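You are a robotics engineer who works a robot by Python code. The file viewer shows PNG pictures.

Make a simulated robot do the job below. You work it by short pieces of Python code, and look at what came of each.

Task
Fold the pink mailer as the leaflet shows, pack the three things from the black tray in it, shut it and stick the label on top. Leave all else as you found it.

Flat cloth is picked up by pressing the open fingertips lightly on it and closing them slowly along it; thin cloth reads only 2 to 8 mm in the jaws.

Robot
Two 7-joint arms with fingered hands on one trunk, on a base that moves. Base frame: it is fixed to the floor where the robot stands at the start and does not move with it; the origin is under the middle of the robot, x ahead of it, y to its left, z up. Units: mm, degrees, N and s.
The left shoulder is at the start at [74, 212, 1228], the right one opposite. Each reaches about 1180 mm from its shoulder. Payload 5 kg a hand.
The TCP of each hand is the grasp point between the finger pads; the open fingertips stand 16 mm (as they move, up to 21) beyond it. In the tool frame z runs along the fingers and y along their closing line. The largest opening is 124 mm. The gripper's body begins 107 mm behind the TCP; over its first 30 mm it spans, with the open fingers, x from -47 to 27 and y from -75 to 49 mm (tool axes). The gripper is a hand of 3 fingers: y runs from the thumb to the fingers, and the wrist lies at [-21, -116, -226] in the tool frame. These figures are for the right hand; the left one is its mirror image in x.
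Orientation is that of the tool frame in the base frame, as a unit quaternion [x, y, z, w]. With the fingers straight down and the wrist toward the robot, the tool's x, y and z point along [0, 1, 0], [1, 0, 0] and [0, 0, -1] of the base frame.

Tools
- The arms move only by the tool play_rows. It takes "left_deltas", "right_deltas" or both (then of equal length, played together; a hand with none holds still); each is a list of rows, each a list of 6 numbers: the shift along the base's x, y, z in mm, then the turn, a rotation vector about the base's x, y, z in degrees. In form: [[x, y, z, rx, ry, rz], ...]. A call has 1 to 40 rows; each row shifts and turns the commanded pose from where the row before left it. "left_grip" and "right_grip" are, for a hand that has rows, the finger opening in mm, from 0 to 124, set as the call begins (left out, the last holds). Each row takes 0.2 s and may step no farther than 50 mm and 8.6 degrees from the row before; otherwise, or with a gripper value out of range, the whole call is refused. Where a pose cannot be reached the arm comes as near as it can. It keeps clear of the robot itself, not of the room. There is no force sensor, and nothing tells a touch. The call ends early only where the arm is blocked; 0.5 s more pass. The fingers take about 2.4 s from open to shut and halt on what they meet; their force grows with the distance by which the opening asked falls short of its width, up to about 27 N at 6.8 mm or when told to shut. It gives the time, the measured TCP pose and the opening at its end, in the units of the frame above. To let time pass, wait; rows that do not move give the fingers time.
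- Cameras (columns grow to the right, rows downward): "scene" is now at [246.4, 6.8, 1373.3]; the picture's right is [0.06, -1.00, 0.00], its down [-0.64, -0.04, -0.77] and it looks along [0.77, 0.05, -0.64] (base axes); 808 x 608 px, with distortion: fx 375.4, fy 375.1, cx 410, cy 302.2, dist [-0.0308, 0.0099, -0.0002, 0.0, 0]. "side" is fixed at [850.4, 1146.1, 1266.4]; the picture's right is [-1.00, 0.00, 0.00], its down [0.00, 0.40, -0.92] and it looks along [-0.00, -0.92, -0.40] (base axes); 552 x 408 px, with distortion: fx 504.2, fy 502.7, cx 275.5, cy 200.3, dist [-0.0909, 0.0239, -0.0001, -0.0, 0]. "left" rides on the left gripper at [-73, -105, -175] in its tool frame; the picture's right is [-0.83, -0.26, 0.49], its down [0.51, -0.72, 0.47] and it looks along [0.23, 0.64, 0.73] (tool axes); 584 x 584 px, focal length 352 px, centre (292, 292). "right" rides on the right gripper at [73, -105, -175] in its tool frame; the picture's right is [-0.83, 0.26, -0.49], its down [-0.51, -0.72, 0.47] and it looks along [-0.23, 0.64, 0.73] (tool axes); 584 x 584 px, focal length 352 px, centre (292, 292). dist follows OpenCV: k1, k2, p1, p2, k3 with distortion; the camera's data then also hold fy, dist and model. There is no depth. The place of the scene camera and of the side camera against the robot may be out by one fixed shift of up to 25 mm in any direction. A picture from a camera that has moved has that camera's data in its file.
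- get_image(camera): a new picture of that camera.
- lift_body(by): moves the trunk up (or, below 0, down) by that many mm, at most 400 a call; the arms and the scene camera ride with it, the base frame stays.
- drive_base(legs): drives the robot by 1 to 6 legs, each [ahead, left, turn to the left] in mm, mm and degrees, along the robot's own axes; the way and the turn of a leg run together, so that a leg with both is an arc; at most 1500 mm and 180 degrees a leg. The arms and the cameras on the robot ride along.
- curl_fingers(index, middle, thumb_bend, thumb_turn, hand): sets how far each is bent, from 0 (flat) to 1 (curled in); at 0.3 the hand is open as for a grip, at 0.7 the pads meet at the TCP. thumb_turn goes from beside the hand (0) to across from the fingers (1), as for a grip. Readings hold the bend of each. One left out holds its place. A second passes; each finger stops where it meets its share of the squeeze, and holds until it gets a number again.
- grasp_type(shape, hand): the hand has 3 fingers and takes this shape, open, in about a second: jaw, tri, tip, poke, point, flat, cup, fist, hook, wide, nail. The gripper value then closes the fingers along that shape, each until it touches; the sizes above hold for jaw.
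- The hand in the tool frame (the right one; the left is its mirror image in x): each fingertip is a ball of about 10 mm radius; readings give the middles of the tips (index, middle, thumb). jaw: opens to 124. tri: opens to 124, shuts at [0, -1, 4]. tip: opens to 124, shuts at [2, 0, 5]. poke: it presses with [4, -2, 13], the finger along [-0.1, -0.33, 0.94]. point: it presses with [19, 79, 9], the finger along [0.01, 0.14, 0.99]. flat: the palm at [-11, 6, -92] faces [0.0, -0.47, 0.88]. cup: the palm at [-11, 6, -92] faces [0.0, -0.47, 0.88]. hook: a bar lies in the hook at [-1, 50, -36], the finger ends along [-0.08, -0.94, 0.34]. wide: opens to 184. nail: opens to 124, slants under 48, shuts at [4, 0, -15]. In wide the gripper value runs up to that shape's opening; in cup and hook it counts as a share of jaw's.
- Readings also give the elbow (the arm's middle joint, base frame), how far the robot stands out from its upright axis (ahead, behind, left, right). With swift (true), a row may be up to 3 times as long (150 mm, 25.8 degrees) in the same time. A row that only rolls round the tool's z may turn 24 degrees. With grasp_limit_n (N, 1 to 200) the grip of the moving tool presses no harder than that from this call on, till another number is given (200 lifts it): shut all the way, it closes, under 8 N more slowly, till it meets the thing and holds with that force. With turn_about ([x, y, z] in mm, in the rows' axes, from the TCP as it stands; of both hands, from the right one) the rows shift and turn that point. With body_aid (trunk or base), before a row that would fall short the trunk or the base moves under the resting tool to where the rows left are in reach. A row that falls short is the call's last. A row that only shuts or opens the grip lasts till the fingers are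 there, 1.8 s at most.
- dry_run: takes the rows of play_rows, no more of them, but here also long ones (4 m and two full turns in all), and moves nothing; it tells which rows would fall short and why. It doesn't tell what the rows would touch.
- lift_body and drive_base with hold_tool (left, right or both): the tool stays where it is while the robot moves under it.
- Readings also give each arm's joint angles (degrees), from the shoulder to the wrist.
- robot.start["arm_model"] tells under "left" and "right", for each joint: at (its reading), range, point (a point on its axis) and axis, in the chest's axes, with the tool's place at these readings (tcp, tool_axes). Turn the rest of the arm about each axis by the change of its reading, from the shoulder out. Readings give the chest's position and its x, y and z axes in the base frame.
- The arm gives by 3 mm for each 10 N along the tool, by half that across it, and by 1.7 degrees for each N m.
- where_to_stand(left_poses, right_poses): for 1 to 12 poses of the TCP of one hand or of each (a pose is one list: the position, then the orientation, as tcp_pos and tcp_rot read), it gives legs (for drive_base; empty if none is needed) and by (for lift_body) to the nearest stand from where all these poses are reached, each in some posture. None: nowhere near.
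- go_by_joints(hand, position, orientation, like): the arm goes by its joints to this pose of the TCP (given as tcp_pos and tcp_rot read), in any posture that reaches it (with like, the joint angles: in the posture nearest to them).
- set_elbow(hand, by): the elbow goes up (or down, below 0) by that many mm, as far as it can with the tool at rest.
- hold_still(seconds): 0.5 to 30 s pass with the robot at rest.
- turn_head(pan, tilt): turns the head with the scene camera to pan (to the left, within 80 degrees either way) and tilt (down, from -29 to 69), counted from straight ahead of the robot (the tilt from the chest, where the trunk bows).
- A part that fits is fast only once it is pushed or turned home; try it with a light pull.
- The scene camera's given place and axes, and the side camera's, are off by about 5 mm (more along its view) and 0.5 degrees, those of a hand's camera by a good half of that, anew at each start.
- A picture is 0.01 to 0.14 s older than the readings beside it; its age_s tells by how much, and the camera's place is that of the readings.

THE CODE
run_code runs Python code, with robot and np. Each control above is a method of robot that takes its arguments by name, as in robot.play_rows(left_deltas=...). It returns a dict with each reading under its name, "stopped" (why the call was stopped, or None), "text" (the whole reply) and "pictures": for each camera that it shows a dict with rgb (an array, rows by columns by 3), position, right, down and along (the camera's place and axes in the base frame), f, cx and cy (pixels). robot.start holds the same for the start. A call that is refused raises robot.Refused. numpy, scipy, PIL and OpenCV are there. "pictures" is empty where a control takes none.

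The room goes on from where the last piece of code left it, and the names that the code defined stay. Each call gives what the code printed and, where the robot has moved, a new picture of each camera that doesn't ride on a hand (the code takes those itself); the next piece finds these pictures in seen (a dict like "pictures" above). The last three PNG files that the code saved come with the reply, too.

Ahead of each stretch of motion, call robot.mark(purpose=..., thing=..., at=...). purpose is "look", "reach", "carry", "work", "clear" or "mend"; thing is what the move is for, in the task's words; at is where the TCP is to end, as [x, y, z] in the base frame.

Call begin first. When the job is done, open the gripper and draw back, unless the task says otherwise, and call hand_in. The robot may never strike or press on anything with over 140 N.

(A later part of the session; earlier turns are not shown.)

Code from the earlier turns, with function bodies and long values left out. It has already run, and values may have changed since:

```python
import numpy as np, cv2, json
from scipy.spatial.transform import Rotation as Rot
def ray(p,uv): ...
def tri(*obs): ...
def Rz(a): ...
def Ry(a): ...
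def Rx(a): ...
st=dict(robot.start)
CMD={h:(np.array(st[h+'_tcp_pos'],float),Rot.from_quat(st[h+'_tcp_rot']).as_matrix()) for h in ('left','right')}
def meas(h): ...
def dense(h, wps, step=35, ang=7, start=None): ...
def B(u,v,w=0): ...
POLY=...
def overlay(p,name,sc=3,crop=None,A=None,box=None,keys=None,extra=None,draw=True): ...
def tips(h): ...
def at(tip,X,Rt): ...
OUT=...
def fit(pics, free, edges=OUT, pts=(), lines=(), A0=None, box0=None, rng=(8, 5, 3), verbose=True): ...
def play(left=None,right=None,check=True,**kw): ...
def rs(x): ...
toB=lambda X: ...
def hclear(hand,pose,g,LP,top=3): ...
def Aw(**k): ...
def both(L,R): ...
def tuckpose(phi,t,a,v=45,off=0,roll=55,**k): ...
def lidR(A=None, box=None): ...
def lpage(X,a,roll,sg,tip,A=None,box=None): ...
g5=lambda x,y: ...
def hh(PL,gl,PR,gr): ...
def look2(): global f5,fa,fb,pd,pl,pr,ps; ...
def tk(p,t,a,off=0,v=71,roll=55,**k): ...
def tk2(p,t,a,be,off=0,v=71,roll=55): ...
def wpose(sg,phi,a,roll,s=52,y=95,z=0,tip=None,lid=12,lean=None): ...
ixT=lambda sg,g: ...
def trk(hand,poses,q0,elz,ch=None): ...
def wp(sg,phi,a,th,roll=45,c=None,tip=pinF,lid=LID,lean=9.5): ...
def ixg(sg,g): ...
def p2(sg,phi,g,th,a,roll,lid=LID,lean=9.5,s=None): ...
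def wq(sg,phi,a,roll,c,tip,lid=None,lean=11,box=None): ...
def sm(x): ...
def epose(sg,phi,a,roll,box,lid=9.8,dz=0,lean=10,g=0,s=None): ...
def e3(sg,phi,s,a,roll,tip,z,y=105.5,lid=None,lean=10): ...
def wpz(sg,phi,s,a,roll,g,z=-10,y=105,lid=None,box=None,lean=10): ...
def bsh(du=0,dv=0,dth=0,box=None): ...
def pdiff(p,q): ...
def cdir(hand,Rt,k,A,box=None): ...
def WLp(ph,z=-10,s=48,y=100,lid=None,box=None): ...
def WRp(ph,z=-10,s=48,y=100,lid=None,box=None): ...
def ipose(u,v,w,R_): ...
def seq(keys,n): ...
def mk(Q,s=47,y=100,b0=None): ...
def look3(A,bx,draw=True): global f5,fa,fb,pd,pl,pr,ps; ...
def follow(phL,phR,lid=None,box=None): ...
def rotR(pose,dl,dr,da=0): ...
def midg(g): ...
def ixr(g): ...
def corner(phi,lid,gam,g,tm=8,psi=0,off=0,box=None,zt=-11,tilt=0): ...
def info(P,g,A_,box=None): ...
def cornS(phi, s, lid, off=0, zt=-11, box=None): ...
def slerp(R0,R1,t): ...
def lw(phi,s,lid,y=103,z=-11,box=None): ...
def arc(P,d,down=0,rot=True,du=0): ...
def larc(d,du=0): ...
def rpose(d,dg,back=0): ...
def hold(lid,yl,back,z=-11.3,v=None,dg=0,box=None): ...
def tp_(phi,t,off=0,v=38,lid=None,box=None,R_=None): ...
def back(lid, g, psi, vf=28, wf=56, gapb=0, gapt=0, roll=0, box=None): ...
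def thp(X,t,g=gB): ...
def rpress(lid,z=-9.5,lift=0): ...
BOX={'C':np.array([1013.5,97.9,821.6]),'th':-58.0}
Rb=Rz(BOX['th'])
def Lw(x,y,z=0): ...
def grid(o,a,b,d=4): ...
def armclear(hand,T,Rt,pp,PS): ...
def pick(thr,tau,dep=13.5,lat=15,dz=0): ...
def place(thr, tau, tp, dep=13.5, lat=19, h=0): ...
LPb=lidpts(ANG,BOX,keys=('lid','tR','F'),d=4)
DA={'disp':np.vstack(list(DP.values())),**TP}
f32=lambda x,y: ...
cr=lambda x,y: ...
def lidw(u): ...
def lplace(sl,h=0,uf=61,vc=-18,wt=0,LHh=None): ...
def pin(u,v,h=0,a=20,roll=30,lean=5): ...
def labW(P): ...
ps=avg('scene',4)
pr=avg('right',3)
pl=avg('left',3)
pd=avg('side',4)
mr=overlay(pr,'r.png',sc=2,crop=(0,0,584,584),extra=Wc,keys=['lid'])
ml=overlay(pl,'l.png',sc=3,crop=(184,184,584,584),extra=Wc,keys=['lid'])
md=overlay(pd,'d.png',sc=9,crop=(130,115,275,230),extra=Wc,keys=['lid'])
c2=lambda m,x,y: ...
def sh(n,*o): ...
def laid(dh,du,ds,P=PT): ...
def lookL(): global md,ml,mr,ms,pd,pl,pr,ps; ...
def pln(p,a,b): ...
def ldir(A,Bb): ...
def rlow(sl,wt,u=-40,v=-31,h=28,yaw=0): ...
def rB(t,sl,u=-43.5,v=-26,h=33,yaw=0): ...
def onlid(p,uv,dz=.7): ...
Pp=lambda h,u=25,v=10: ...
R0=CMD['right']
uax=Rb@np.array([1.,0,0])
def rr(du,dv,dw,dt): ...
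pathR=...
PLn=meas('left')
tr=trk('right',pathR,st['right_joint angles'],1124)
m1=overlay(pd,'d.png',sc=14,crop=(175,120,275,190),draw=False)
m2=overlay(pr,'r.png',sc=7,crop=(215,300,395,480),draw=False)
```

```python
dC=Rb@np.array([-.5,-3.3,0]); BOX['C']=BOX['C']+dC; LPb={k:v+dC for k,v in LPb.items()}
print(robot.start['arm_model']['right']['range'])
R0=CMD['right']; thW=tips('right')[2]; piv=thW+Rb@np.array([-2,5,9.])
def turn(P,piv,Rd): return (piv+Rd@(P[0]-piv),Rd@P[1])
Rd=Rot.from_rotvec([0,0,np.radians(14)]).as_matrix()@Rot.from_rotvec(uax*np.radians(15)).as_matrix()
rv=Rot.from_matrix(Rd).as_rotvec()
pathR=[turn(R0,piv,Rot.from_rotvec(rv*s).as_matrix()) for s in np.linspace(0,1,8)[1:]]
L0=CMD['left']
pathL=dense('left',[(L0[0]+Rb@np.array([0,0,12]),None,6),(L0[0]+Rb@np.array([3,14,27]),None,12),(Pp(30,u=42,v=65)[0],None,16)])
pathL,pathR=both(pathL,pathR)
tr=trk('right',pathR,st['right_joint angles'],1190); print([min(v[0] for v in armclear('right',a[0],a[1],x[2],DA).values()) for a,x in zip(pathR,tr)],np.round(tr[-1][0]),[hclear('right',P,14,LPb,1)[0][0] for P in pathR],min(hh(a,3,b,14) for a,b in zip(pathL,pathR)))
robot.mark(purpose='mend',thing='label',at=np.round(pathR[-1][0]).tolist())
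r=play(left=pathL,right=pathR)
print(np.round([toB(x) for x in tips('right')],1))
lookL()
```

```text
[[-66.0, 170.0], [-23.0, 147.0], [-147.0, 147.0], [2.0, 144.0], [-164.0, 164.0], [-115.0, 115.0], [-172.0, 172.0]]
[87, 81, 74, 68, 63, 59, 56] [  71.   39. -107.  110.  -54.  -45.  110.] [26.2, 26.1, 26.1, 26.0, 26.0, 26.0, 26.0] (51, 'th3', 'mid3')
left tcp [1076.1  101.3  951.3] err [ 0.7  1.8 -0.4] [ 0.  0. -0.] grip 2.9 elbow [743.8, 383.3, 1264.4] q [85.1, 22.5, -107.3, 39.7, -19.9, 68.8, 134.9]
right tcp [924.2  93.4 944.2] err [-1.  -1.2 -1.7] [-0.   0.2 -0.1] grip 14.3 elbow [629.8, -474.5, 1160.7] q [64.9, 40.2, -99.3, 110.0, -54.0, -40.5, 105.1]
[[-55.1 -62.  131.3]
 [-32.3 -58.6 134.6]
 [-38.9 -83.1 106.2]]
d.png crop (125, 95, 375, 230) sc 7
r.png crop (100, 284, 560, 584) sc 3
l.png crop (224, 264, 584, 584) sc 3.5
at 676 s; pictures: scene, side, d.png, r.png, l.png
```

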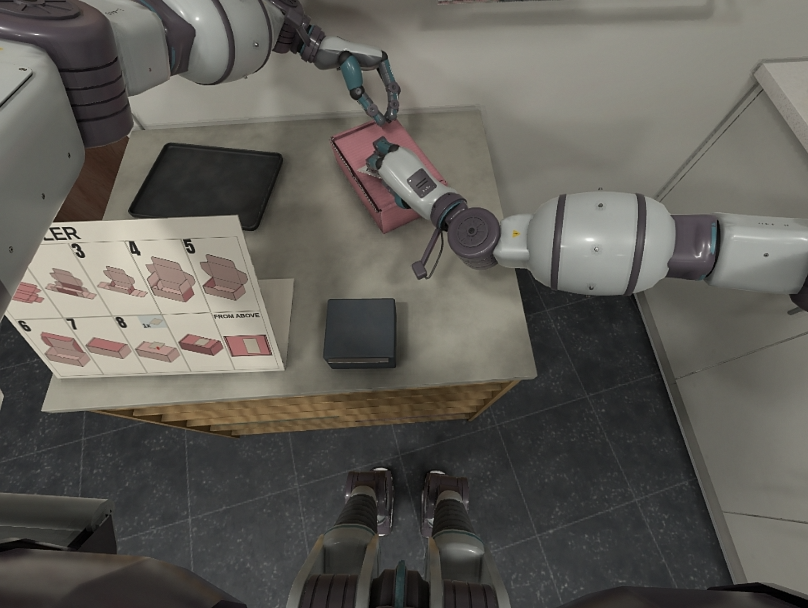

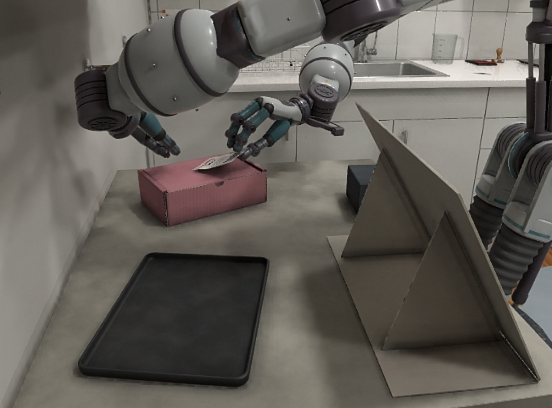

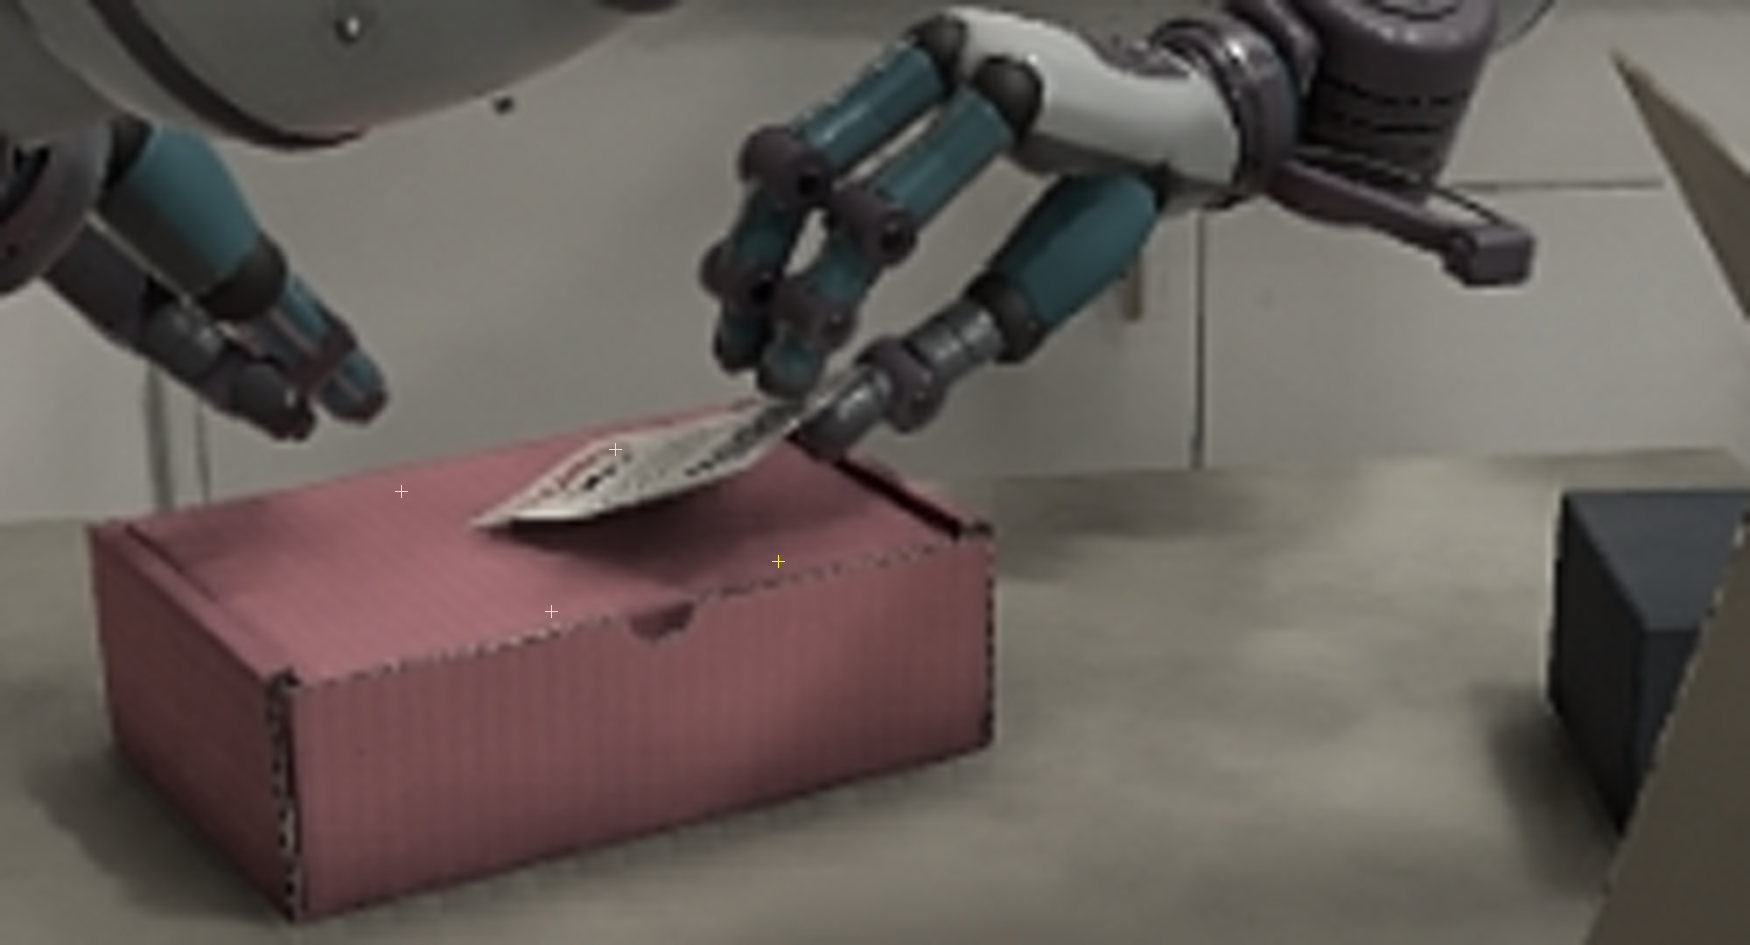

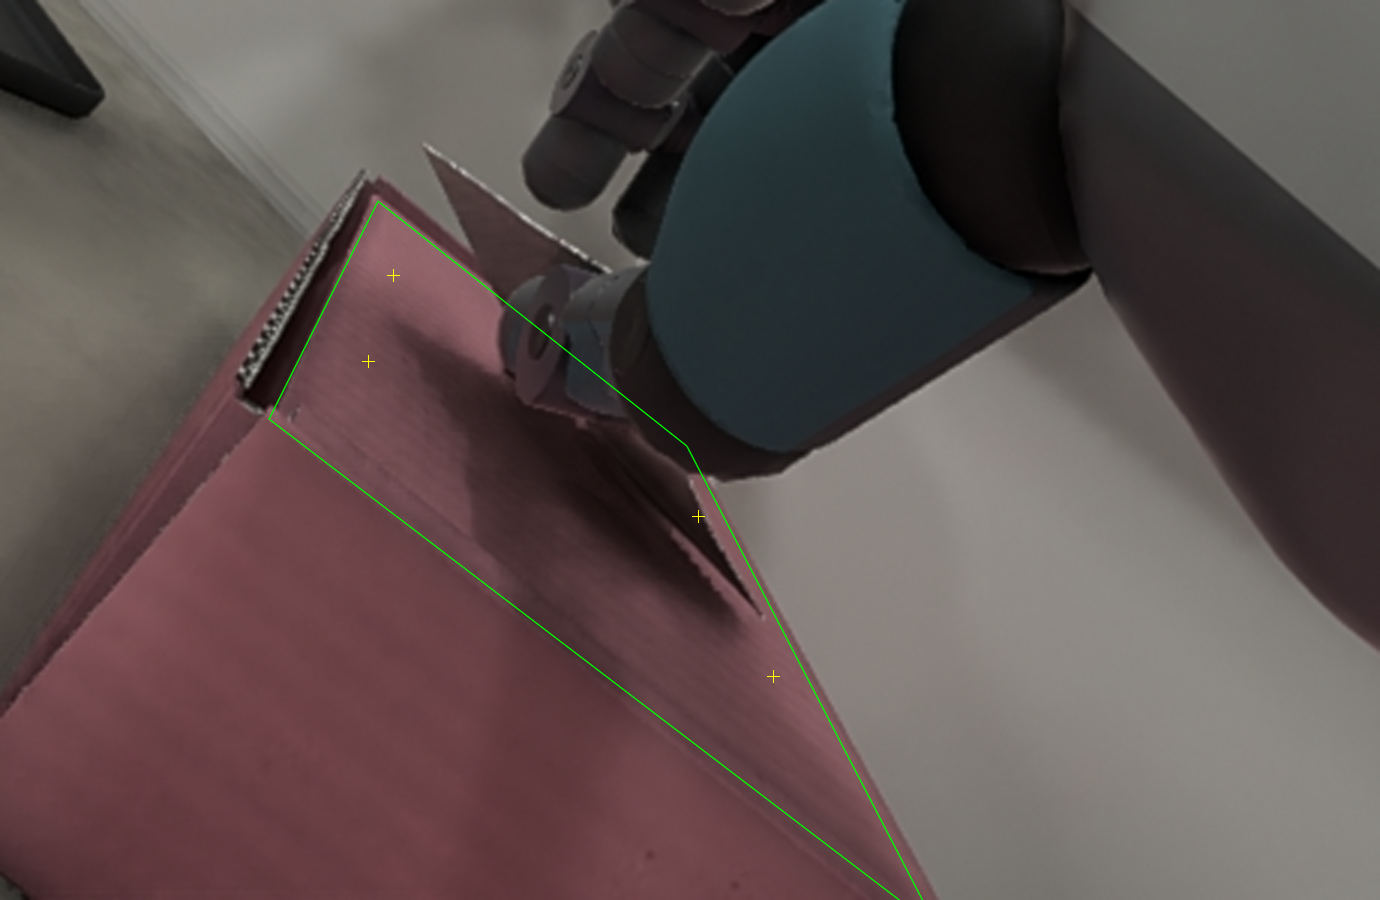

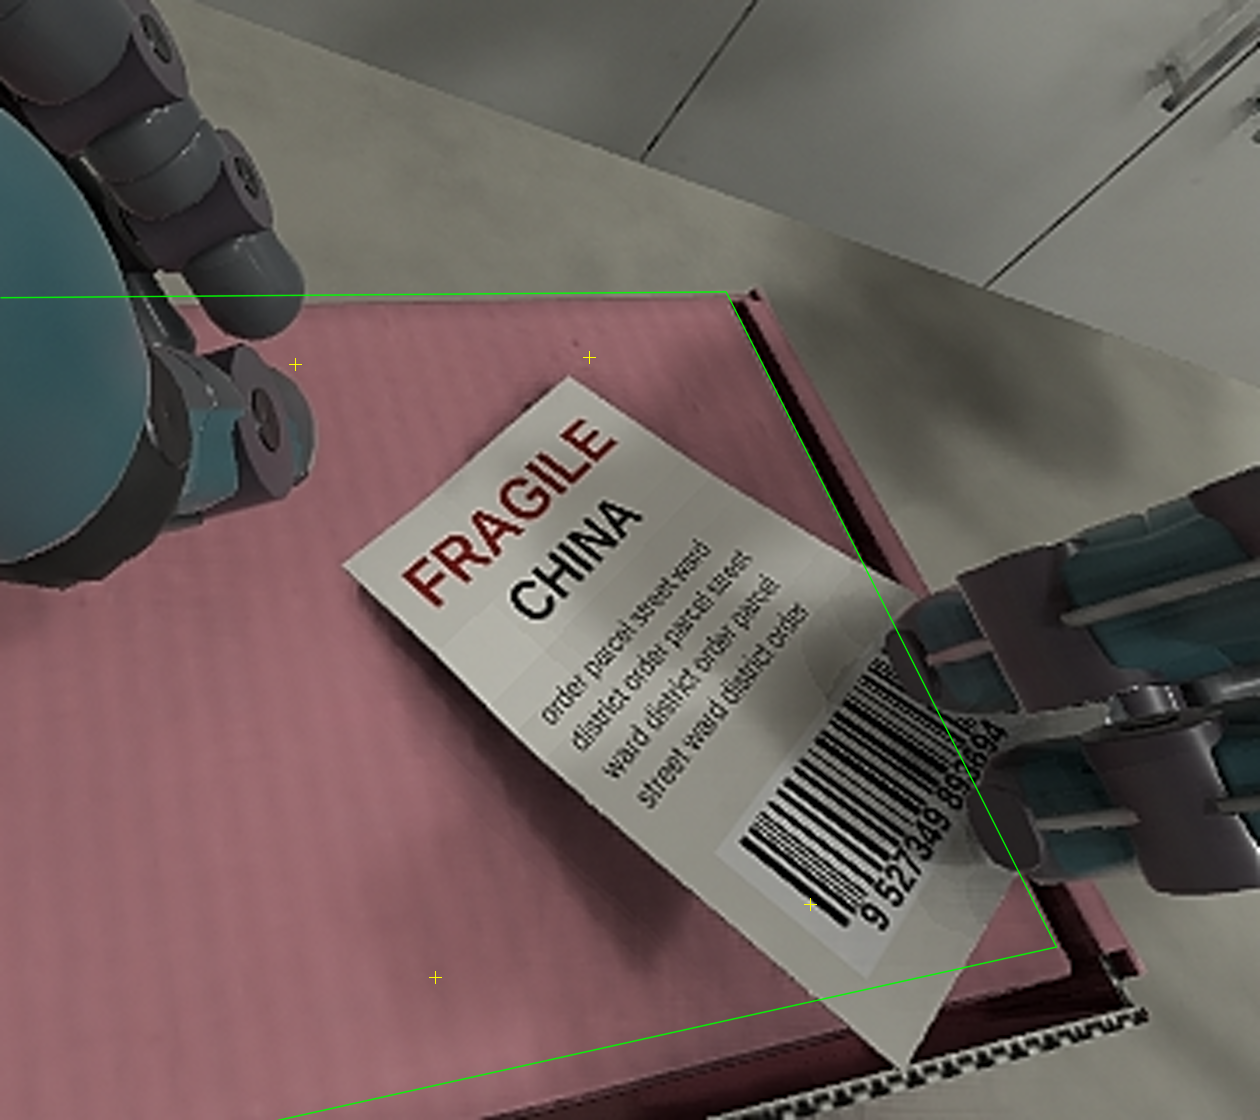

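```python
FRw=sh('FR',(pl,ml(569,375)),(pr,c2(mr,762,617)))
NLw=sh('NL',(pl,ml(903,1071)),(pr,c2(mr,424,144)))
sh('FL side',(pl,ml(342,566)),(pd,md(472,524)))
o,v=ray(pl,ml(342,566))
for s in np.arange(150,330,.25):
    X=o+v*s
    if abs(np.linalg.norm(X-FRw)-76.5)<.12: print(s,np.round(toB(X),1),np.linalg.norm(X-NLw))
print('lid',onlid(pl,ml(1070,975)),onlid(pl,ml(500,1115)),onlid(pl,ml(735,300)),onlid(pl,ml(310,305)))
print([j for j in st if 'bend' in j], st['right_bend'])
```

```text
FR [ 51.4 -43.9  81.2] [0.6, 0.6]
NL [-81.2 -28.6 112. ] [0.9, 0.9]
FL side [10.9 20.1 77.4] [2.8, 2.8]
268.0 [12.5 21.7 74.4] 112.81514626286135
268.25 [12.6 21.6 74.2] 112.91893264603402
268.5 [12.7 21.5 74. ] 113.02317670959485
lid [ -74.7 -104.7   71.6] [-75.5  16.3  71.6] [  74.6 -106.4   76.6] [74.4 14.8 76.6]
['left_bend', 'right_bend'] [0.65, 0.65, 0.65, 1.0]
at 676 s; pictures: none, as the robot has not moved
```

```python
T,R=meas('right'); errR=T-CMD['right'][0]
FLw=B(12.3,21.3,76)
LH3={k:R.T@(X-T) for k,X in (('FL',FLw),('FR',FRw),('NL',NLw))}
LH3['NR']=LH3['NL']+ (tri((pd,md(858,368)),(pr,c2(mr,612,272)))[0]-NLw)@R
print({k:np.round(v,1) for k,v in LH3.items()},np.round(toB(T+R@LH3['NR']),1))
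a1=LH3['FL']-LH3['NL']; a1/=np.linalg.norm(a1)
a2=(LH3['FR']-LH3['FL'])+(LH3['NR']-LH3['NL']); a2-=a1*(a1@a2); a2/=np.linalg.norm(a2)
F3=np.array([a1,-a2,np.cross(a1,-a2)]).T
def l3(tl,sl=0,h=0,u=-56.6,v=22,yaw=0):
    Rt=Rb@Rz(yaw)@Ry(sl-1.9)@Rx(-tl)@F3.T
    return at(LH3['NL'],B(u,v,lidw(u)+2.5+h),Rt)
qR=st['right_joint angles']
for tl in (25,30,35,40,45):
    P=l3(tl,3,6); path=dense('right',[(P[0],P[1],8)],ang=5)
    tr=trk('right',path,qR,1160)
    print(tl,len(path),np.round(toB(P[0])),np.round(tr[-1][0]),round(float(tr[-1][1]),1),[min(v[0] for v in armclear('right',a[0],a[1],x[2],DA).values()) for a,x in zip(path,tr)],hclear('right',P,14,LPb,2),hh(pin(25,10,0,5,45,0),3,P,14),hh(pin(40,10,0,5,45,0),3,P,14))
    print('   axes',np.round(Rb.T@P[1],2).T.tolist(),'corners h',[round(float(toB(P[0]+P[1]@LH3[k])[2]-lidw(toB(P[0]+P[1]@LH3[k])[0]))) for k in LH3])
```

```text
{'FL': array([-59.1,  10.9, 104.2]), 'FR': array([-88.9, -33.9,  50.2]), 'NL': array([32.6, 28.9, 42.6]), 'NR': array([  0.8, -11.3, -15.5])} [-41.2 -93.9 123.6]
25 8 [-48. -30. 111.] [  70.   23. -103.  107.  -21.  -77.   68.] 0.0 [53, 52, 54, 55, 56, 58, 60, 62] [(17.2, 'th3', 'lid'), (29.7, 'th2', 'lid')] (22, 'th2', 'mid3') (32, 'th1', 'mid3')
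   axes [[-0.83, 0.17, -0.53], [-0.15, 0.85, 0.51], [0.54, 0.51, -0.67]] corners h [3, 32, 8, 44]
30 8 [-48. -27. 116.] [  70.   23. -100.  107.  -15.  -76.   62.] 0.0 [55, 57, 61, 65, 69, 72, 76, 79] [(22.7, 'th3', 'lid'), (33.4, 'ix3', 'lid')] (19, 'th2', 'mid3') (27, 'th1', 'mid3')
   axes [[-0.83, 0.12, -0.54], [-0.15, 0.89, 0.44], [0.54, 0.45, -0.72]] corners h [3, 38, 8, 50]
35 8 [-48. -23. 120.] [ 70.  22. -96. 107.  -8. -75.  56.] 0.0 [58, 63, 69, 76, 81, 87, 92, 98] [(28.0, 'th3', 'lid'), (35.9, 'ix3', 'lid')] (16, 'th2', 'mid3') (23, 'th1', 'mid3')
   axes [[-0.83, 0.08, -0.55], [-0.15, 0.92, 0.36], [0.54, 0.38, -0.75]] corners h [3, 44, 8, 55]
40 9 [-48. -20. 124.] [ 70.  21. -93. 106.  -2. -76.  50.] 0.0 [60, 66, 74, 82, 90, 97, 104, 110, 116] [(33.1, 'th3', 'lid'), (38.1, 'ix3', 'lid')] (13, 'th1', 'mid3') (19, 'th1', 'mid3')
   axes [[-0.83, 0.03, -0.56], [-0.16, 0.95, 0.28], [0.54, 0.32, -0.78]] corners h [3, 49, 8, 61]
45 10 [-48. -16. 127.] [ 70.  20. -90. 104.   4. -77.  44.] 0.0 [62, 69, 78, 87, 96, 105, 113, 121, 128, 135] [(37.9, 'th3', 'lid'), (40.0, 'ix3', 'lid')] (8, 'th1', 'mid3') (14, 'th1', 'mid3')
   axes [[-0.83, -0.02, -0.56], [-0.16, 0.97, 0.19], [0.54, 0.25, -0.81]] corners h [3, 54, 8, 65]
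at 676 s; pictures: none, as the robot has not moved
```

```python
P=l3(31,2,5); Pc=(P[0]-np.array([-.3,-1.2,-.5]),P[1]); R0=CMD['right']
ss=np.linspace(0,1,11)[1:]; ss=ss-np.sin(2*np.pi*ss)/(2*np.pi)*.4
pathR=[(R0[0]+(Pc[0]-R0[0])*s+[0,0,11*np.sin(np.pi*s)**.8 if s<.999 else 0],slerp(R0[1],Pc[1],float(s))) for s in ss]
def corn(P,H): return np.array([toB(P[0]+P[1]@H[k]) for k in ('NL','FL','FR','NR')])
print([np.round(corn(p,LH3)[1]).tolist() for p in pathR], min(hh(CMD['left'],3,p,14) for p in pathR))
robot.mark(purpose='mend',thing='label',at=np.round(P[0]).tolist())
r=play(right=pathR)
lookL()
```

```text
[[15.0, 24.0, 80.0], [19.0, 24.0, 82.0], [24.0, 25.0, 83.0], [30.0, 25.0, 84.0], [36.0, 25.0, 85.0], [42.0, 25.0, 85.0], [47.0, 24.0, 84.0], [50.0, 24.0, 82.0], [53.0, 23.0, 81.0], [54.0, 23.0, 79.0]] (64, 'th3', 'mid3')
right tcp [962.1 124.9 936.2] err [-0.8 -0.3 -1.5] [-0.   0.1  0.1] grip 11.7 elbow [726.8, -333.0, 1189.3] q [75.1, 21.4, -104.6, 106.6, -11.6, -77.0, 65.0]
d.png crop (125, 95, 375, 230) sc 7
r.png crop (100, 284, 560, 584) sc 3
l.png crop (224, 264, 584, 584) sc 3.5
at 679 s; pictures: scene, side, d.png, r.png, l.png
```

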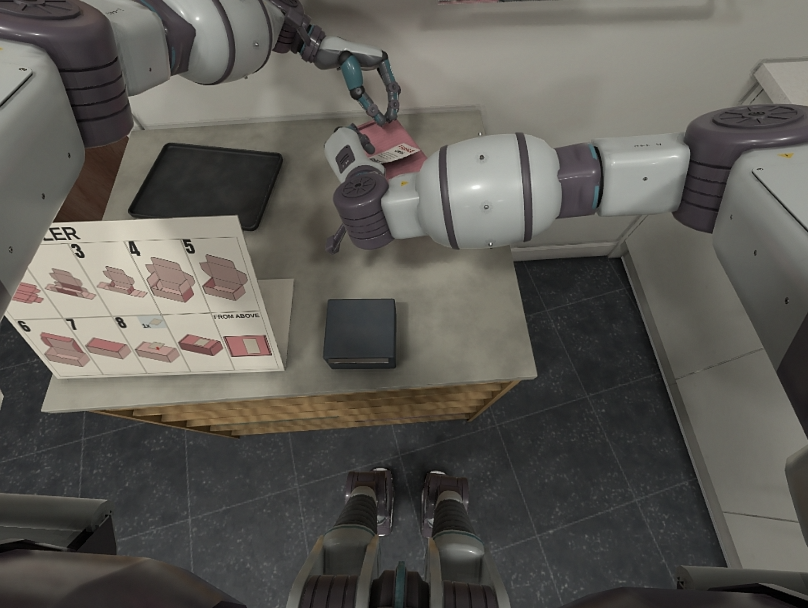

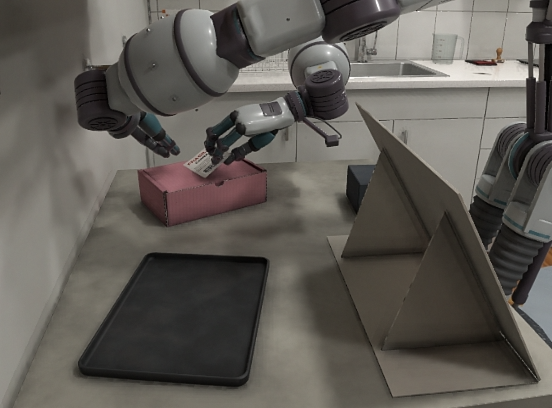

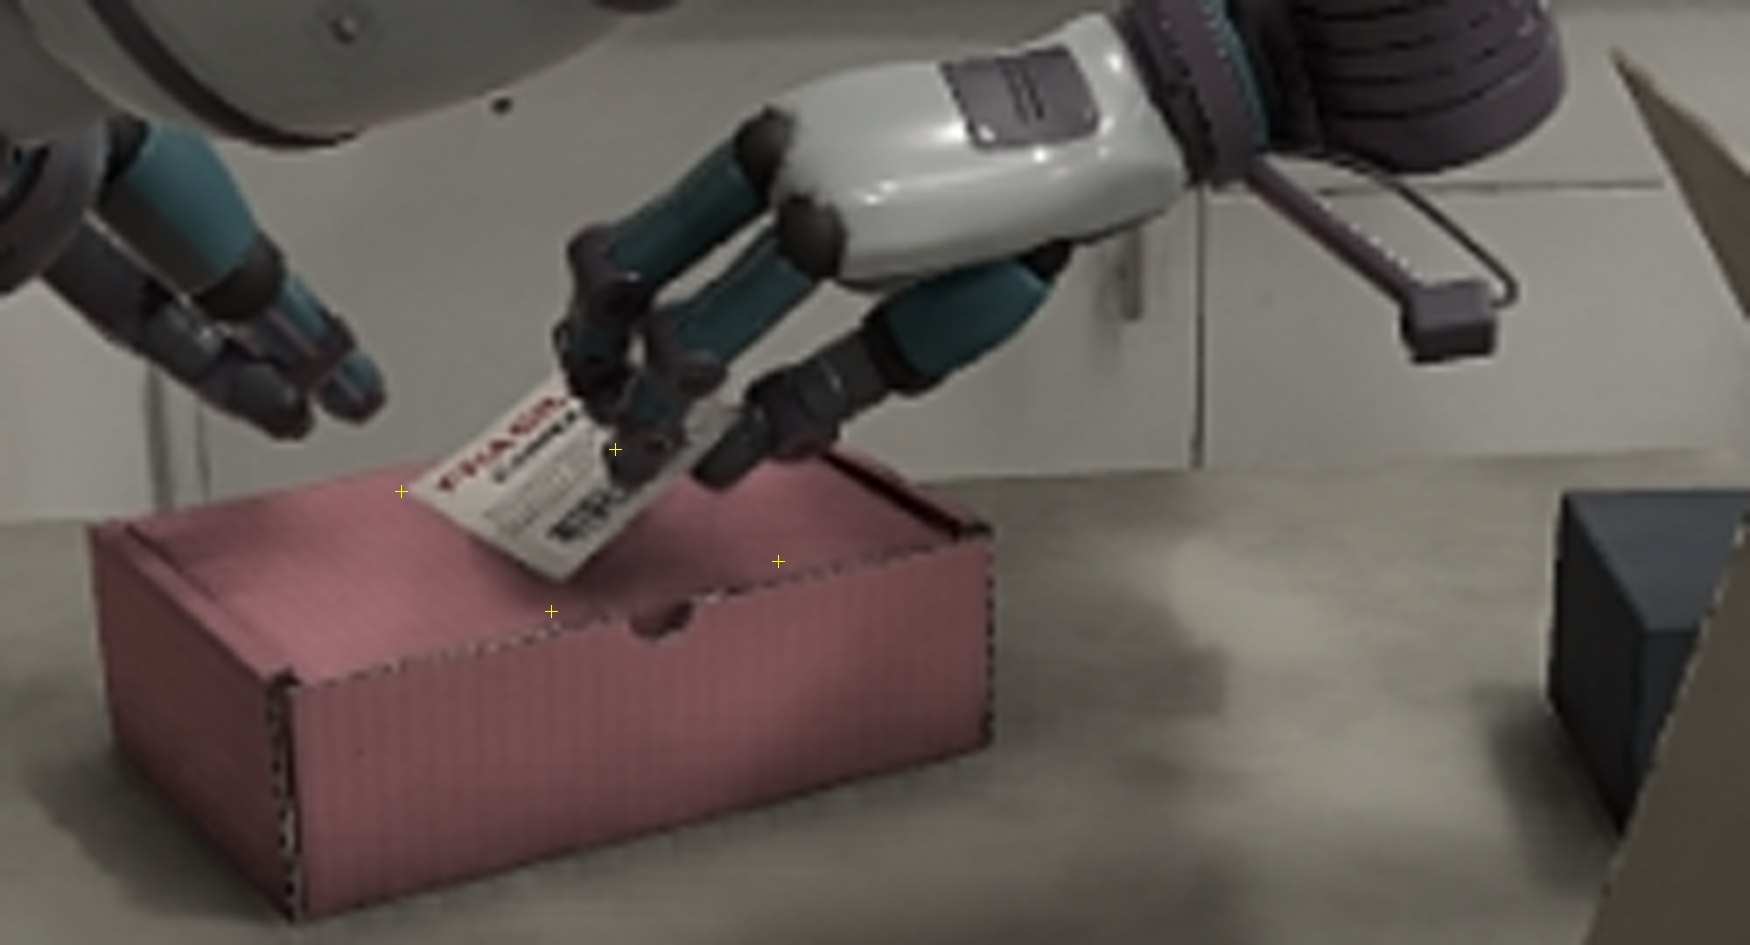

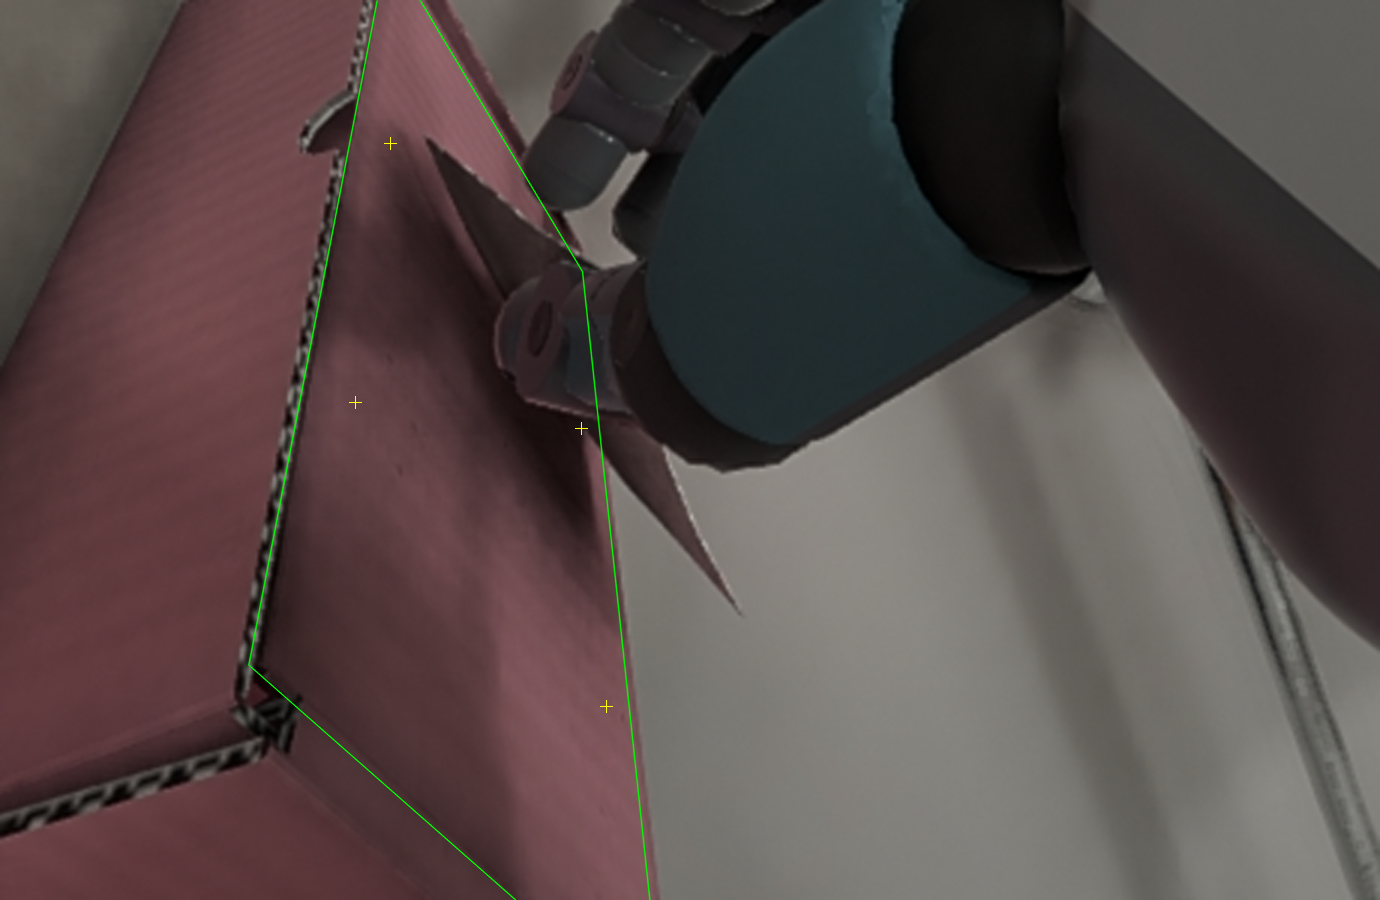

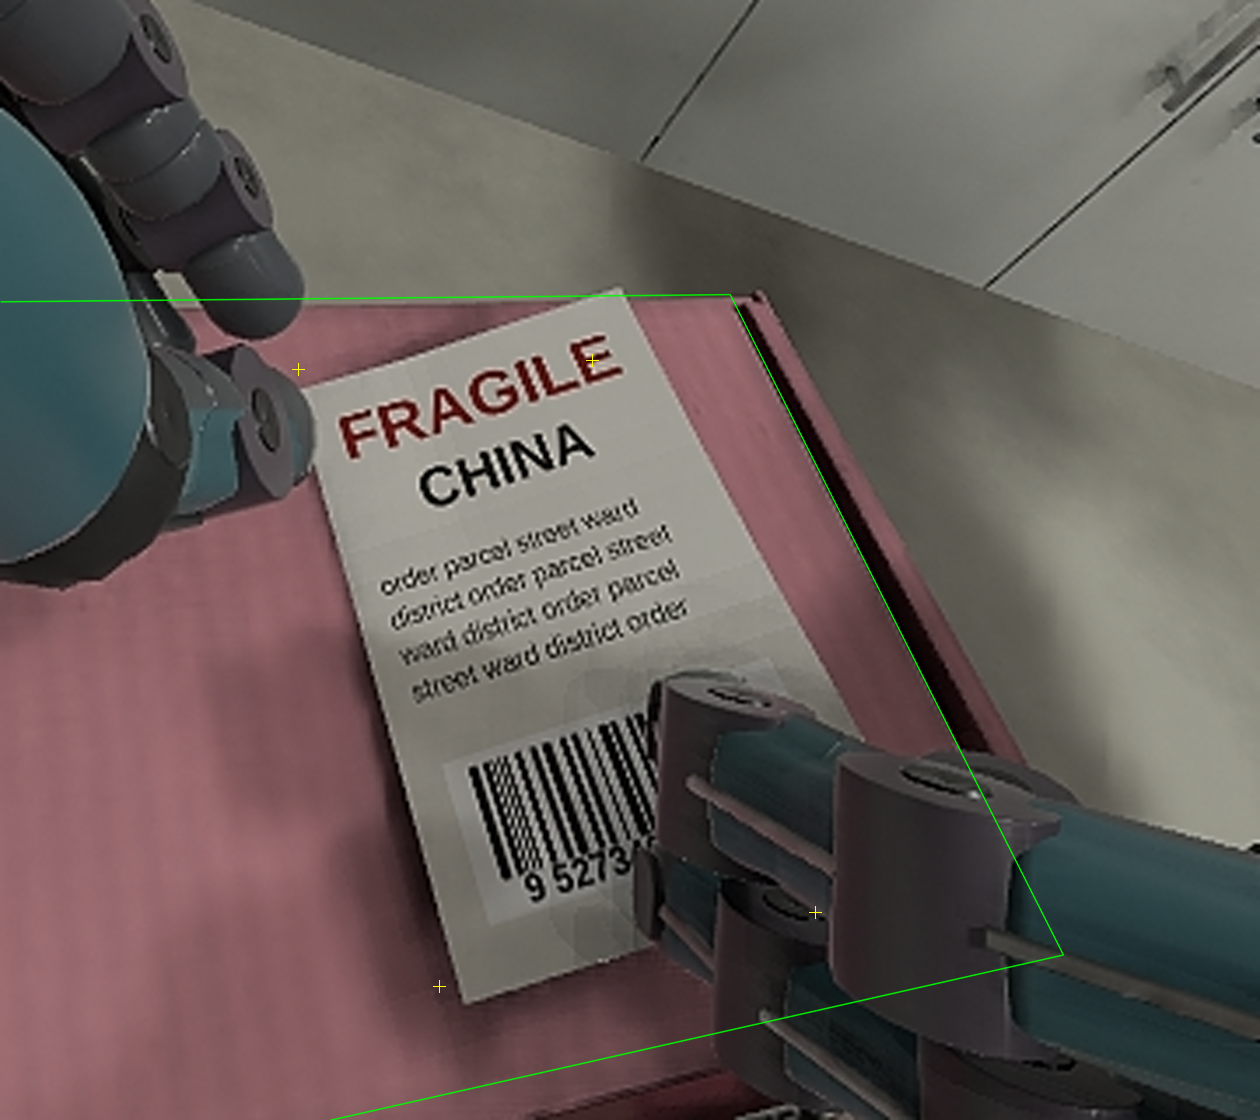

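```python
FRw=sh('FR',(pl,ml(622,287)),(pr,c2(mr,742,615)))
NLw=sh('NL',(pl,ml(465,1003)),(pr,c2(mr,427,137)))
o,v=ray(pl,ml(296,389))
for s in np.arange(150,330,.25):
    X=o+v*s
    if abs(np.linalg.norm(X-FRw)-76.7)<.12: print(s,np.round(toB(X),1),np.linalg.norm(X-NLw))
print(onlid(pl,ml(296,389),2.5),onlid(pl,ml(296,389),5))
print('lid',onlid(pl,ml(530,1116)),onlid(pl,ml(738,305)),onlid(pl,ml(310,306)),onlid(pl,ml(960,745)))
print(st['right_fingertips'],np.round([toB(x) for x in tips('right')],1))
```

```text
FR [ 55.8 -43.5 110.4] [0.4, 0.4]
NL [-59.5  21.   80. ] [0.8, 0.8]
262.75 [44.4 30.1 91.7] 104.87426905954743
263.0 [44.5 30.  91.5] 104.96161698999168
263.25 [44.6 29.9 91.3] 105.0494872502148
263.5 [44.7 29.9 91.1] 105.13787853058658
263.75 [44.8 29.8 90.9] 105.22678951812466
293.0 [58.7 19.7 67.2] 118.84396781778155
293.25 [58.8 19.6 67. ] 118.984631011964
293.5 [58.9 19.5 66.8] 119.12565276812784
293.75 [59.  19.4 66.6] 119.26703181437816
294.0 [59.2 19.4 66.4] 119.40876688162913
[52.6 24.1 77.6] [51.2 25.2 80.1]
lid [-75.1  11.5  71.6] [  73.9 -105.7   76.5] [75.2 15.2 76.6] [ -33.6 -105.5   73. ]
[[8.4, 17.1, 4.5], [-14.8, 16.6, 5.1], [0.1, -18.4, 3.8]] [[-56.8  -7.8 113.8]
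 [-37.4 -10.6 126.2]
 [-44.6 -40.8 104.1]]
at 679 s; pictures: none, as the robot has not moved
```

```python
R0=CMD['right']
Q1=turn(R0,NLw,Rot.from_rotvec([0,0,np.radians(-.9)]).as_matrix()); Q1=(Q1[0]+Rb@np.array([2.5,.5,-5.5]),Q1[1])
Q2=(Q1[0]+Rb@np.array([0,-1,-4]),Q1[1])
errL=np.array([-.8,-.8,.5])
Pp=lambda h,u=27,v=7:(lambda P:(P[0]-errL,P[1]))(pin(u,v,h,5,45,0))
pathL=dense('left',[(Pp(28,u=33,v=32)[0],None,16),(Pp(20,u=28,v=12)[0],None,11),(Pp(12)[0],None,5),(Pp(4.5)[0],None,4)])
n=len(pathL)
pathR=dense('right',[(Q1[0],Q1[1],2.2)]); pathR=pathR+[Q1]*(n-len(pathR)-3)+dense('right',[(Q2[0],Q2[1],1.5)],start=Q1)
print(n,len(pathR),[hh(a,3,b,12)[0] for a,b in zip(pathL,pathR)],hclear('right',pathR[-1],12,LPb,2))
robot.mark(purpose='mend',thing='label',at=np.round(pathL[-1][0]).tolist())
r=play(left=pathL,right=pathR)
print(np.round([toB(x) for x in tips('left')],1),np.round([toB(x) for x in tips('right')],1))
lookL()
```

```text
10 10 [54, 44, 35, 30, 26, 21, 20, 18, 18, 18] [(14.4, 'th3', 'lid'), (23.5, 'ix3', 'lid')]
left tcp [1017.3   82.1  924.4] err [-1.5  0.3 -0.3] [ 0.1  0.2 -0.1] grip 2.9 elbow [728.4, 435.3, 1270.6] q [85.4, 29.0, -109.8, 56.9, -20.2, 57.6, 136.0]
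right tcp [962.9 123.8 927.5] err [-0.4  0.4 -0.7] [0.2 0.1 0. ] grip 15.6 elbow [723.7, -328.7, 1181.8] q [74.1, 21.1, -104.6, 105.6, -12.2, -77.5, 65.4]
[[ 28.  -10.5 104.5]
 [ 26.8   6.6  87.5]
 [  3.2  -5.8  99.9]] [[-55.2  -7.6 105.2]
 [-35.7 -10.7 117.4]
 [-44.1 -41.2  96.6]]
d.png crop (125, 95, 375, 230) sc 7
r.png crop (100, 284, 560, 584) sc 3
l.png crop (224, 264, 584, 584) sc 3.5
at 682 s; pictures: scene, side, d.png, r.png, l.png
```

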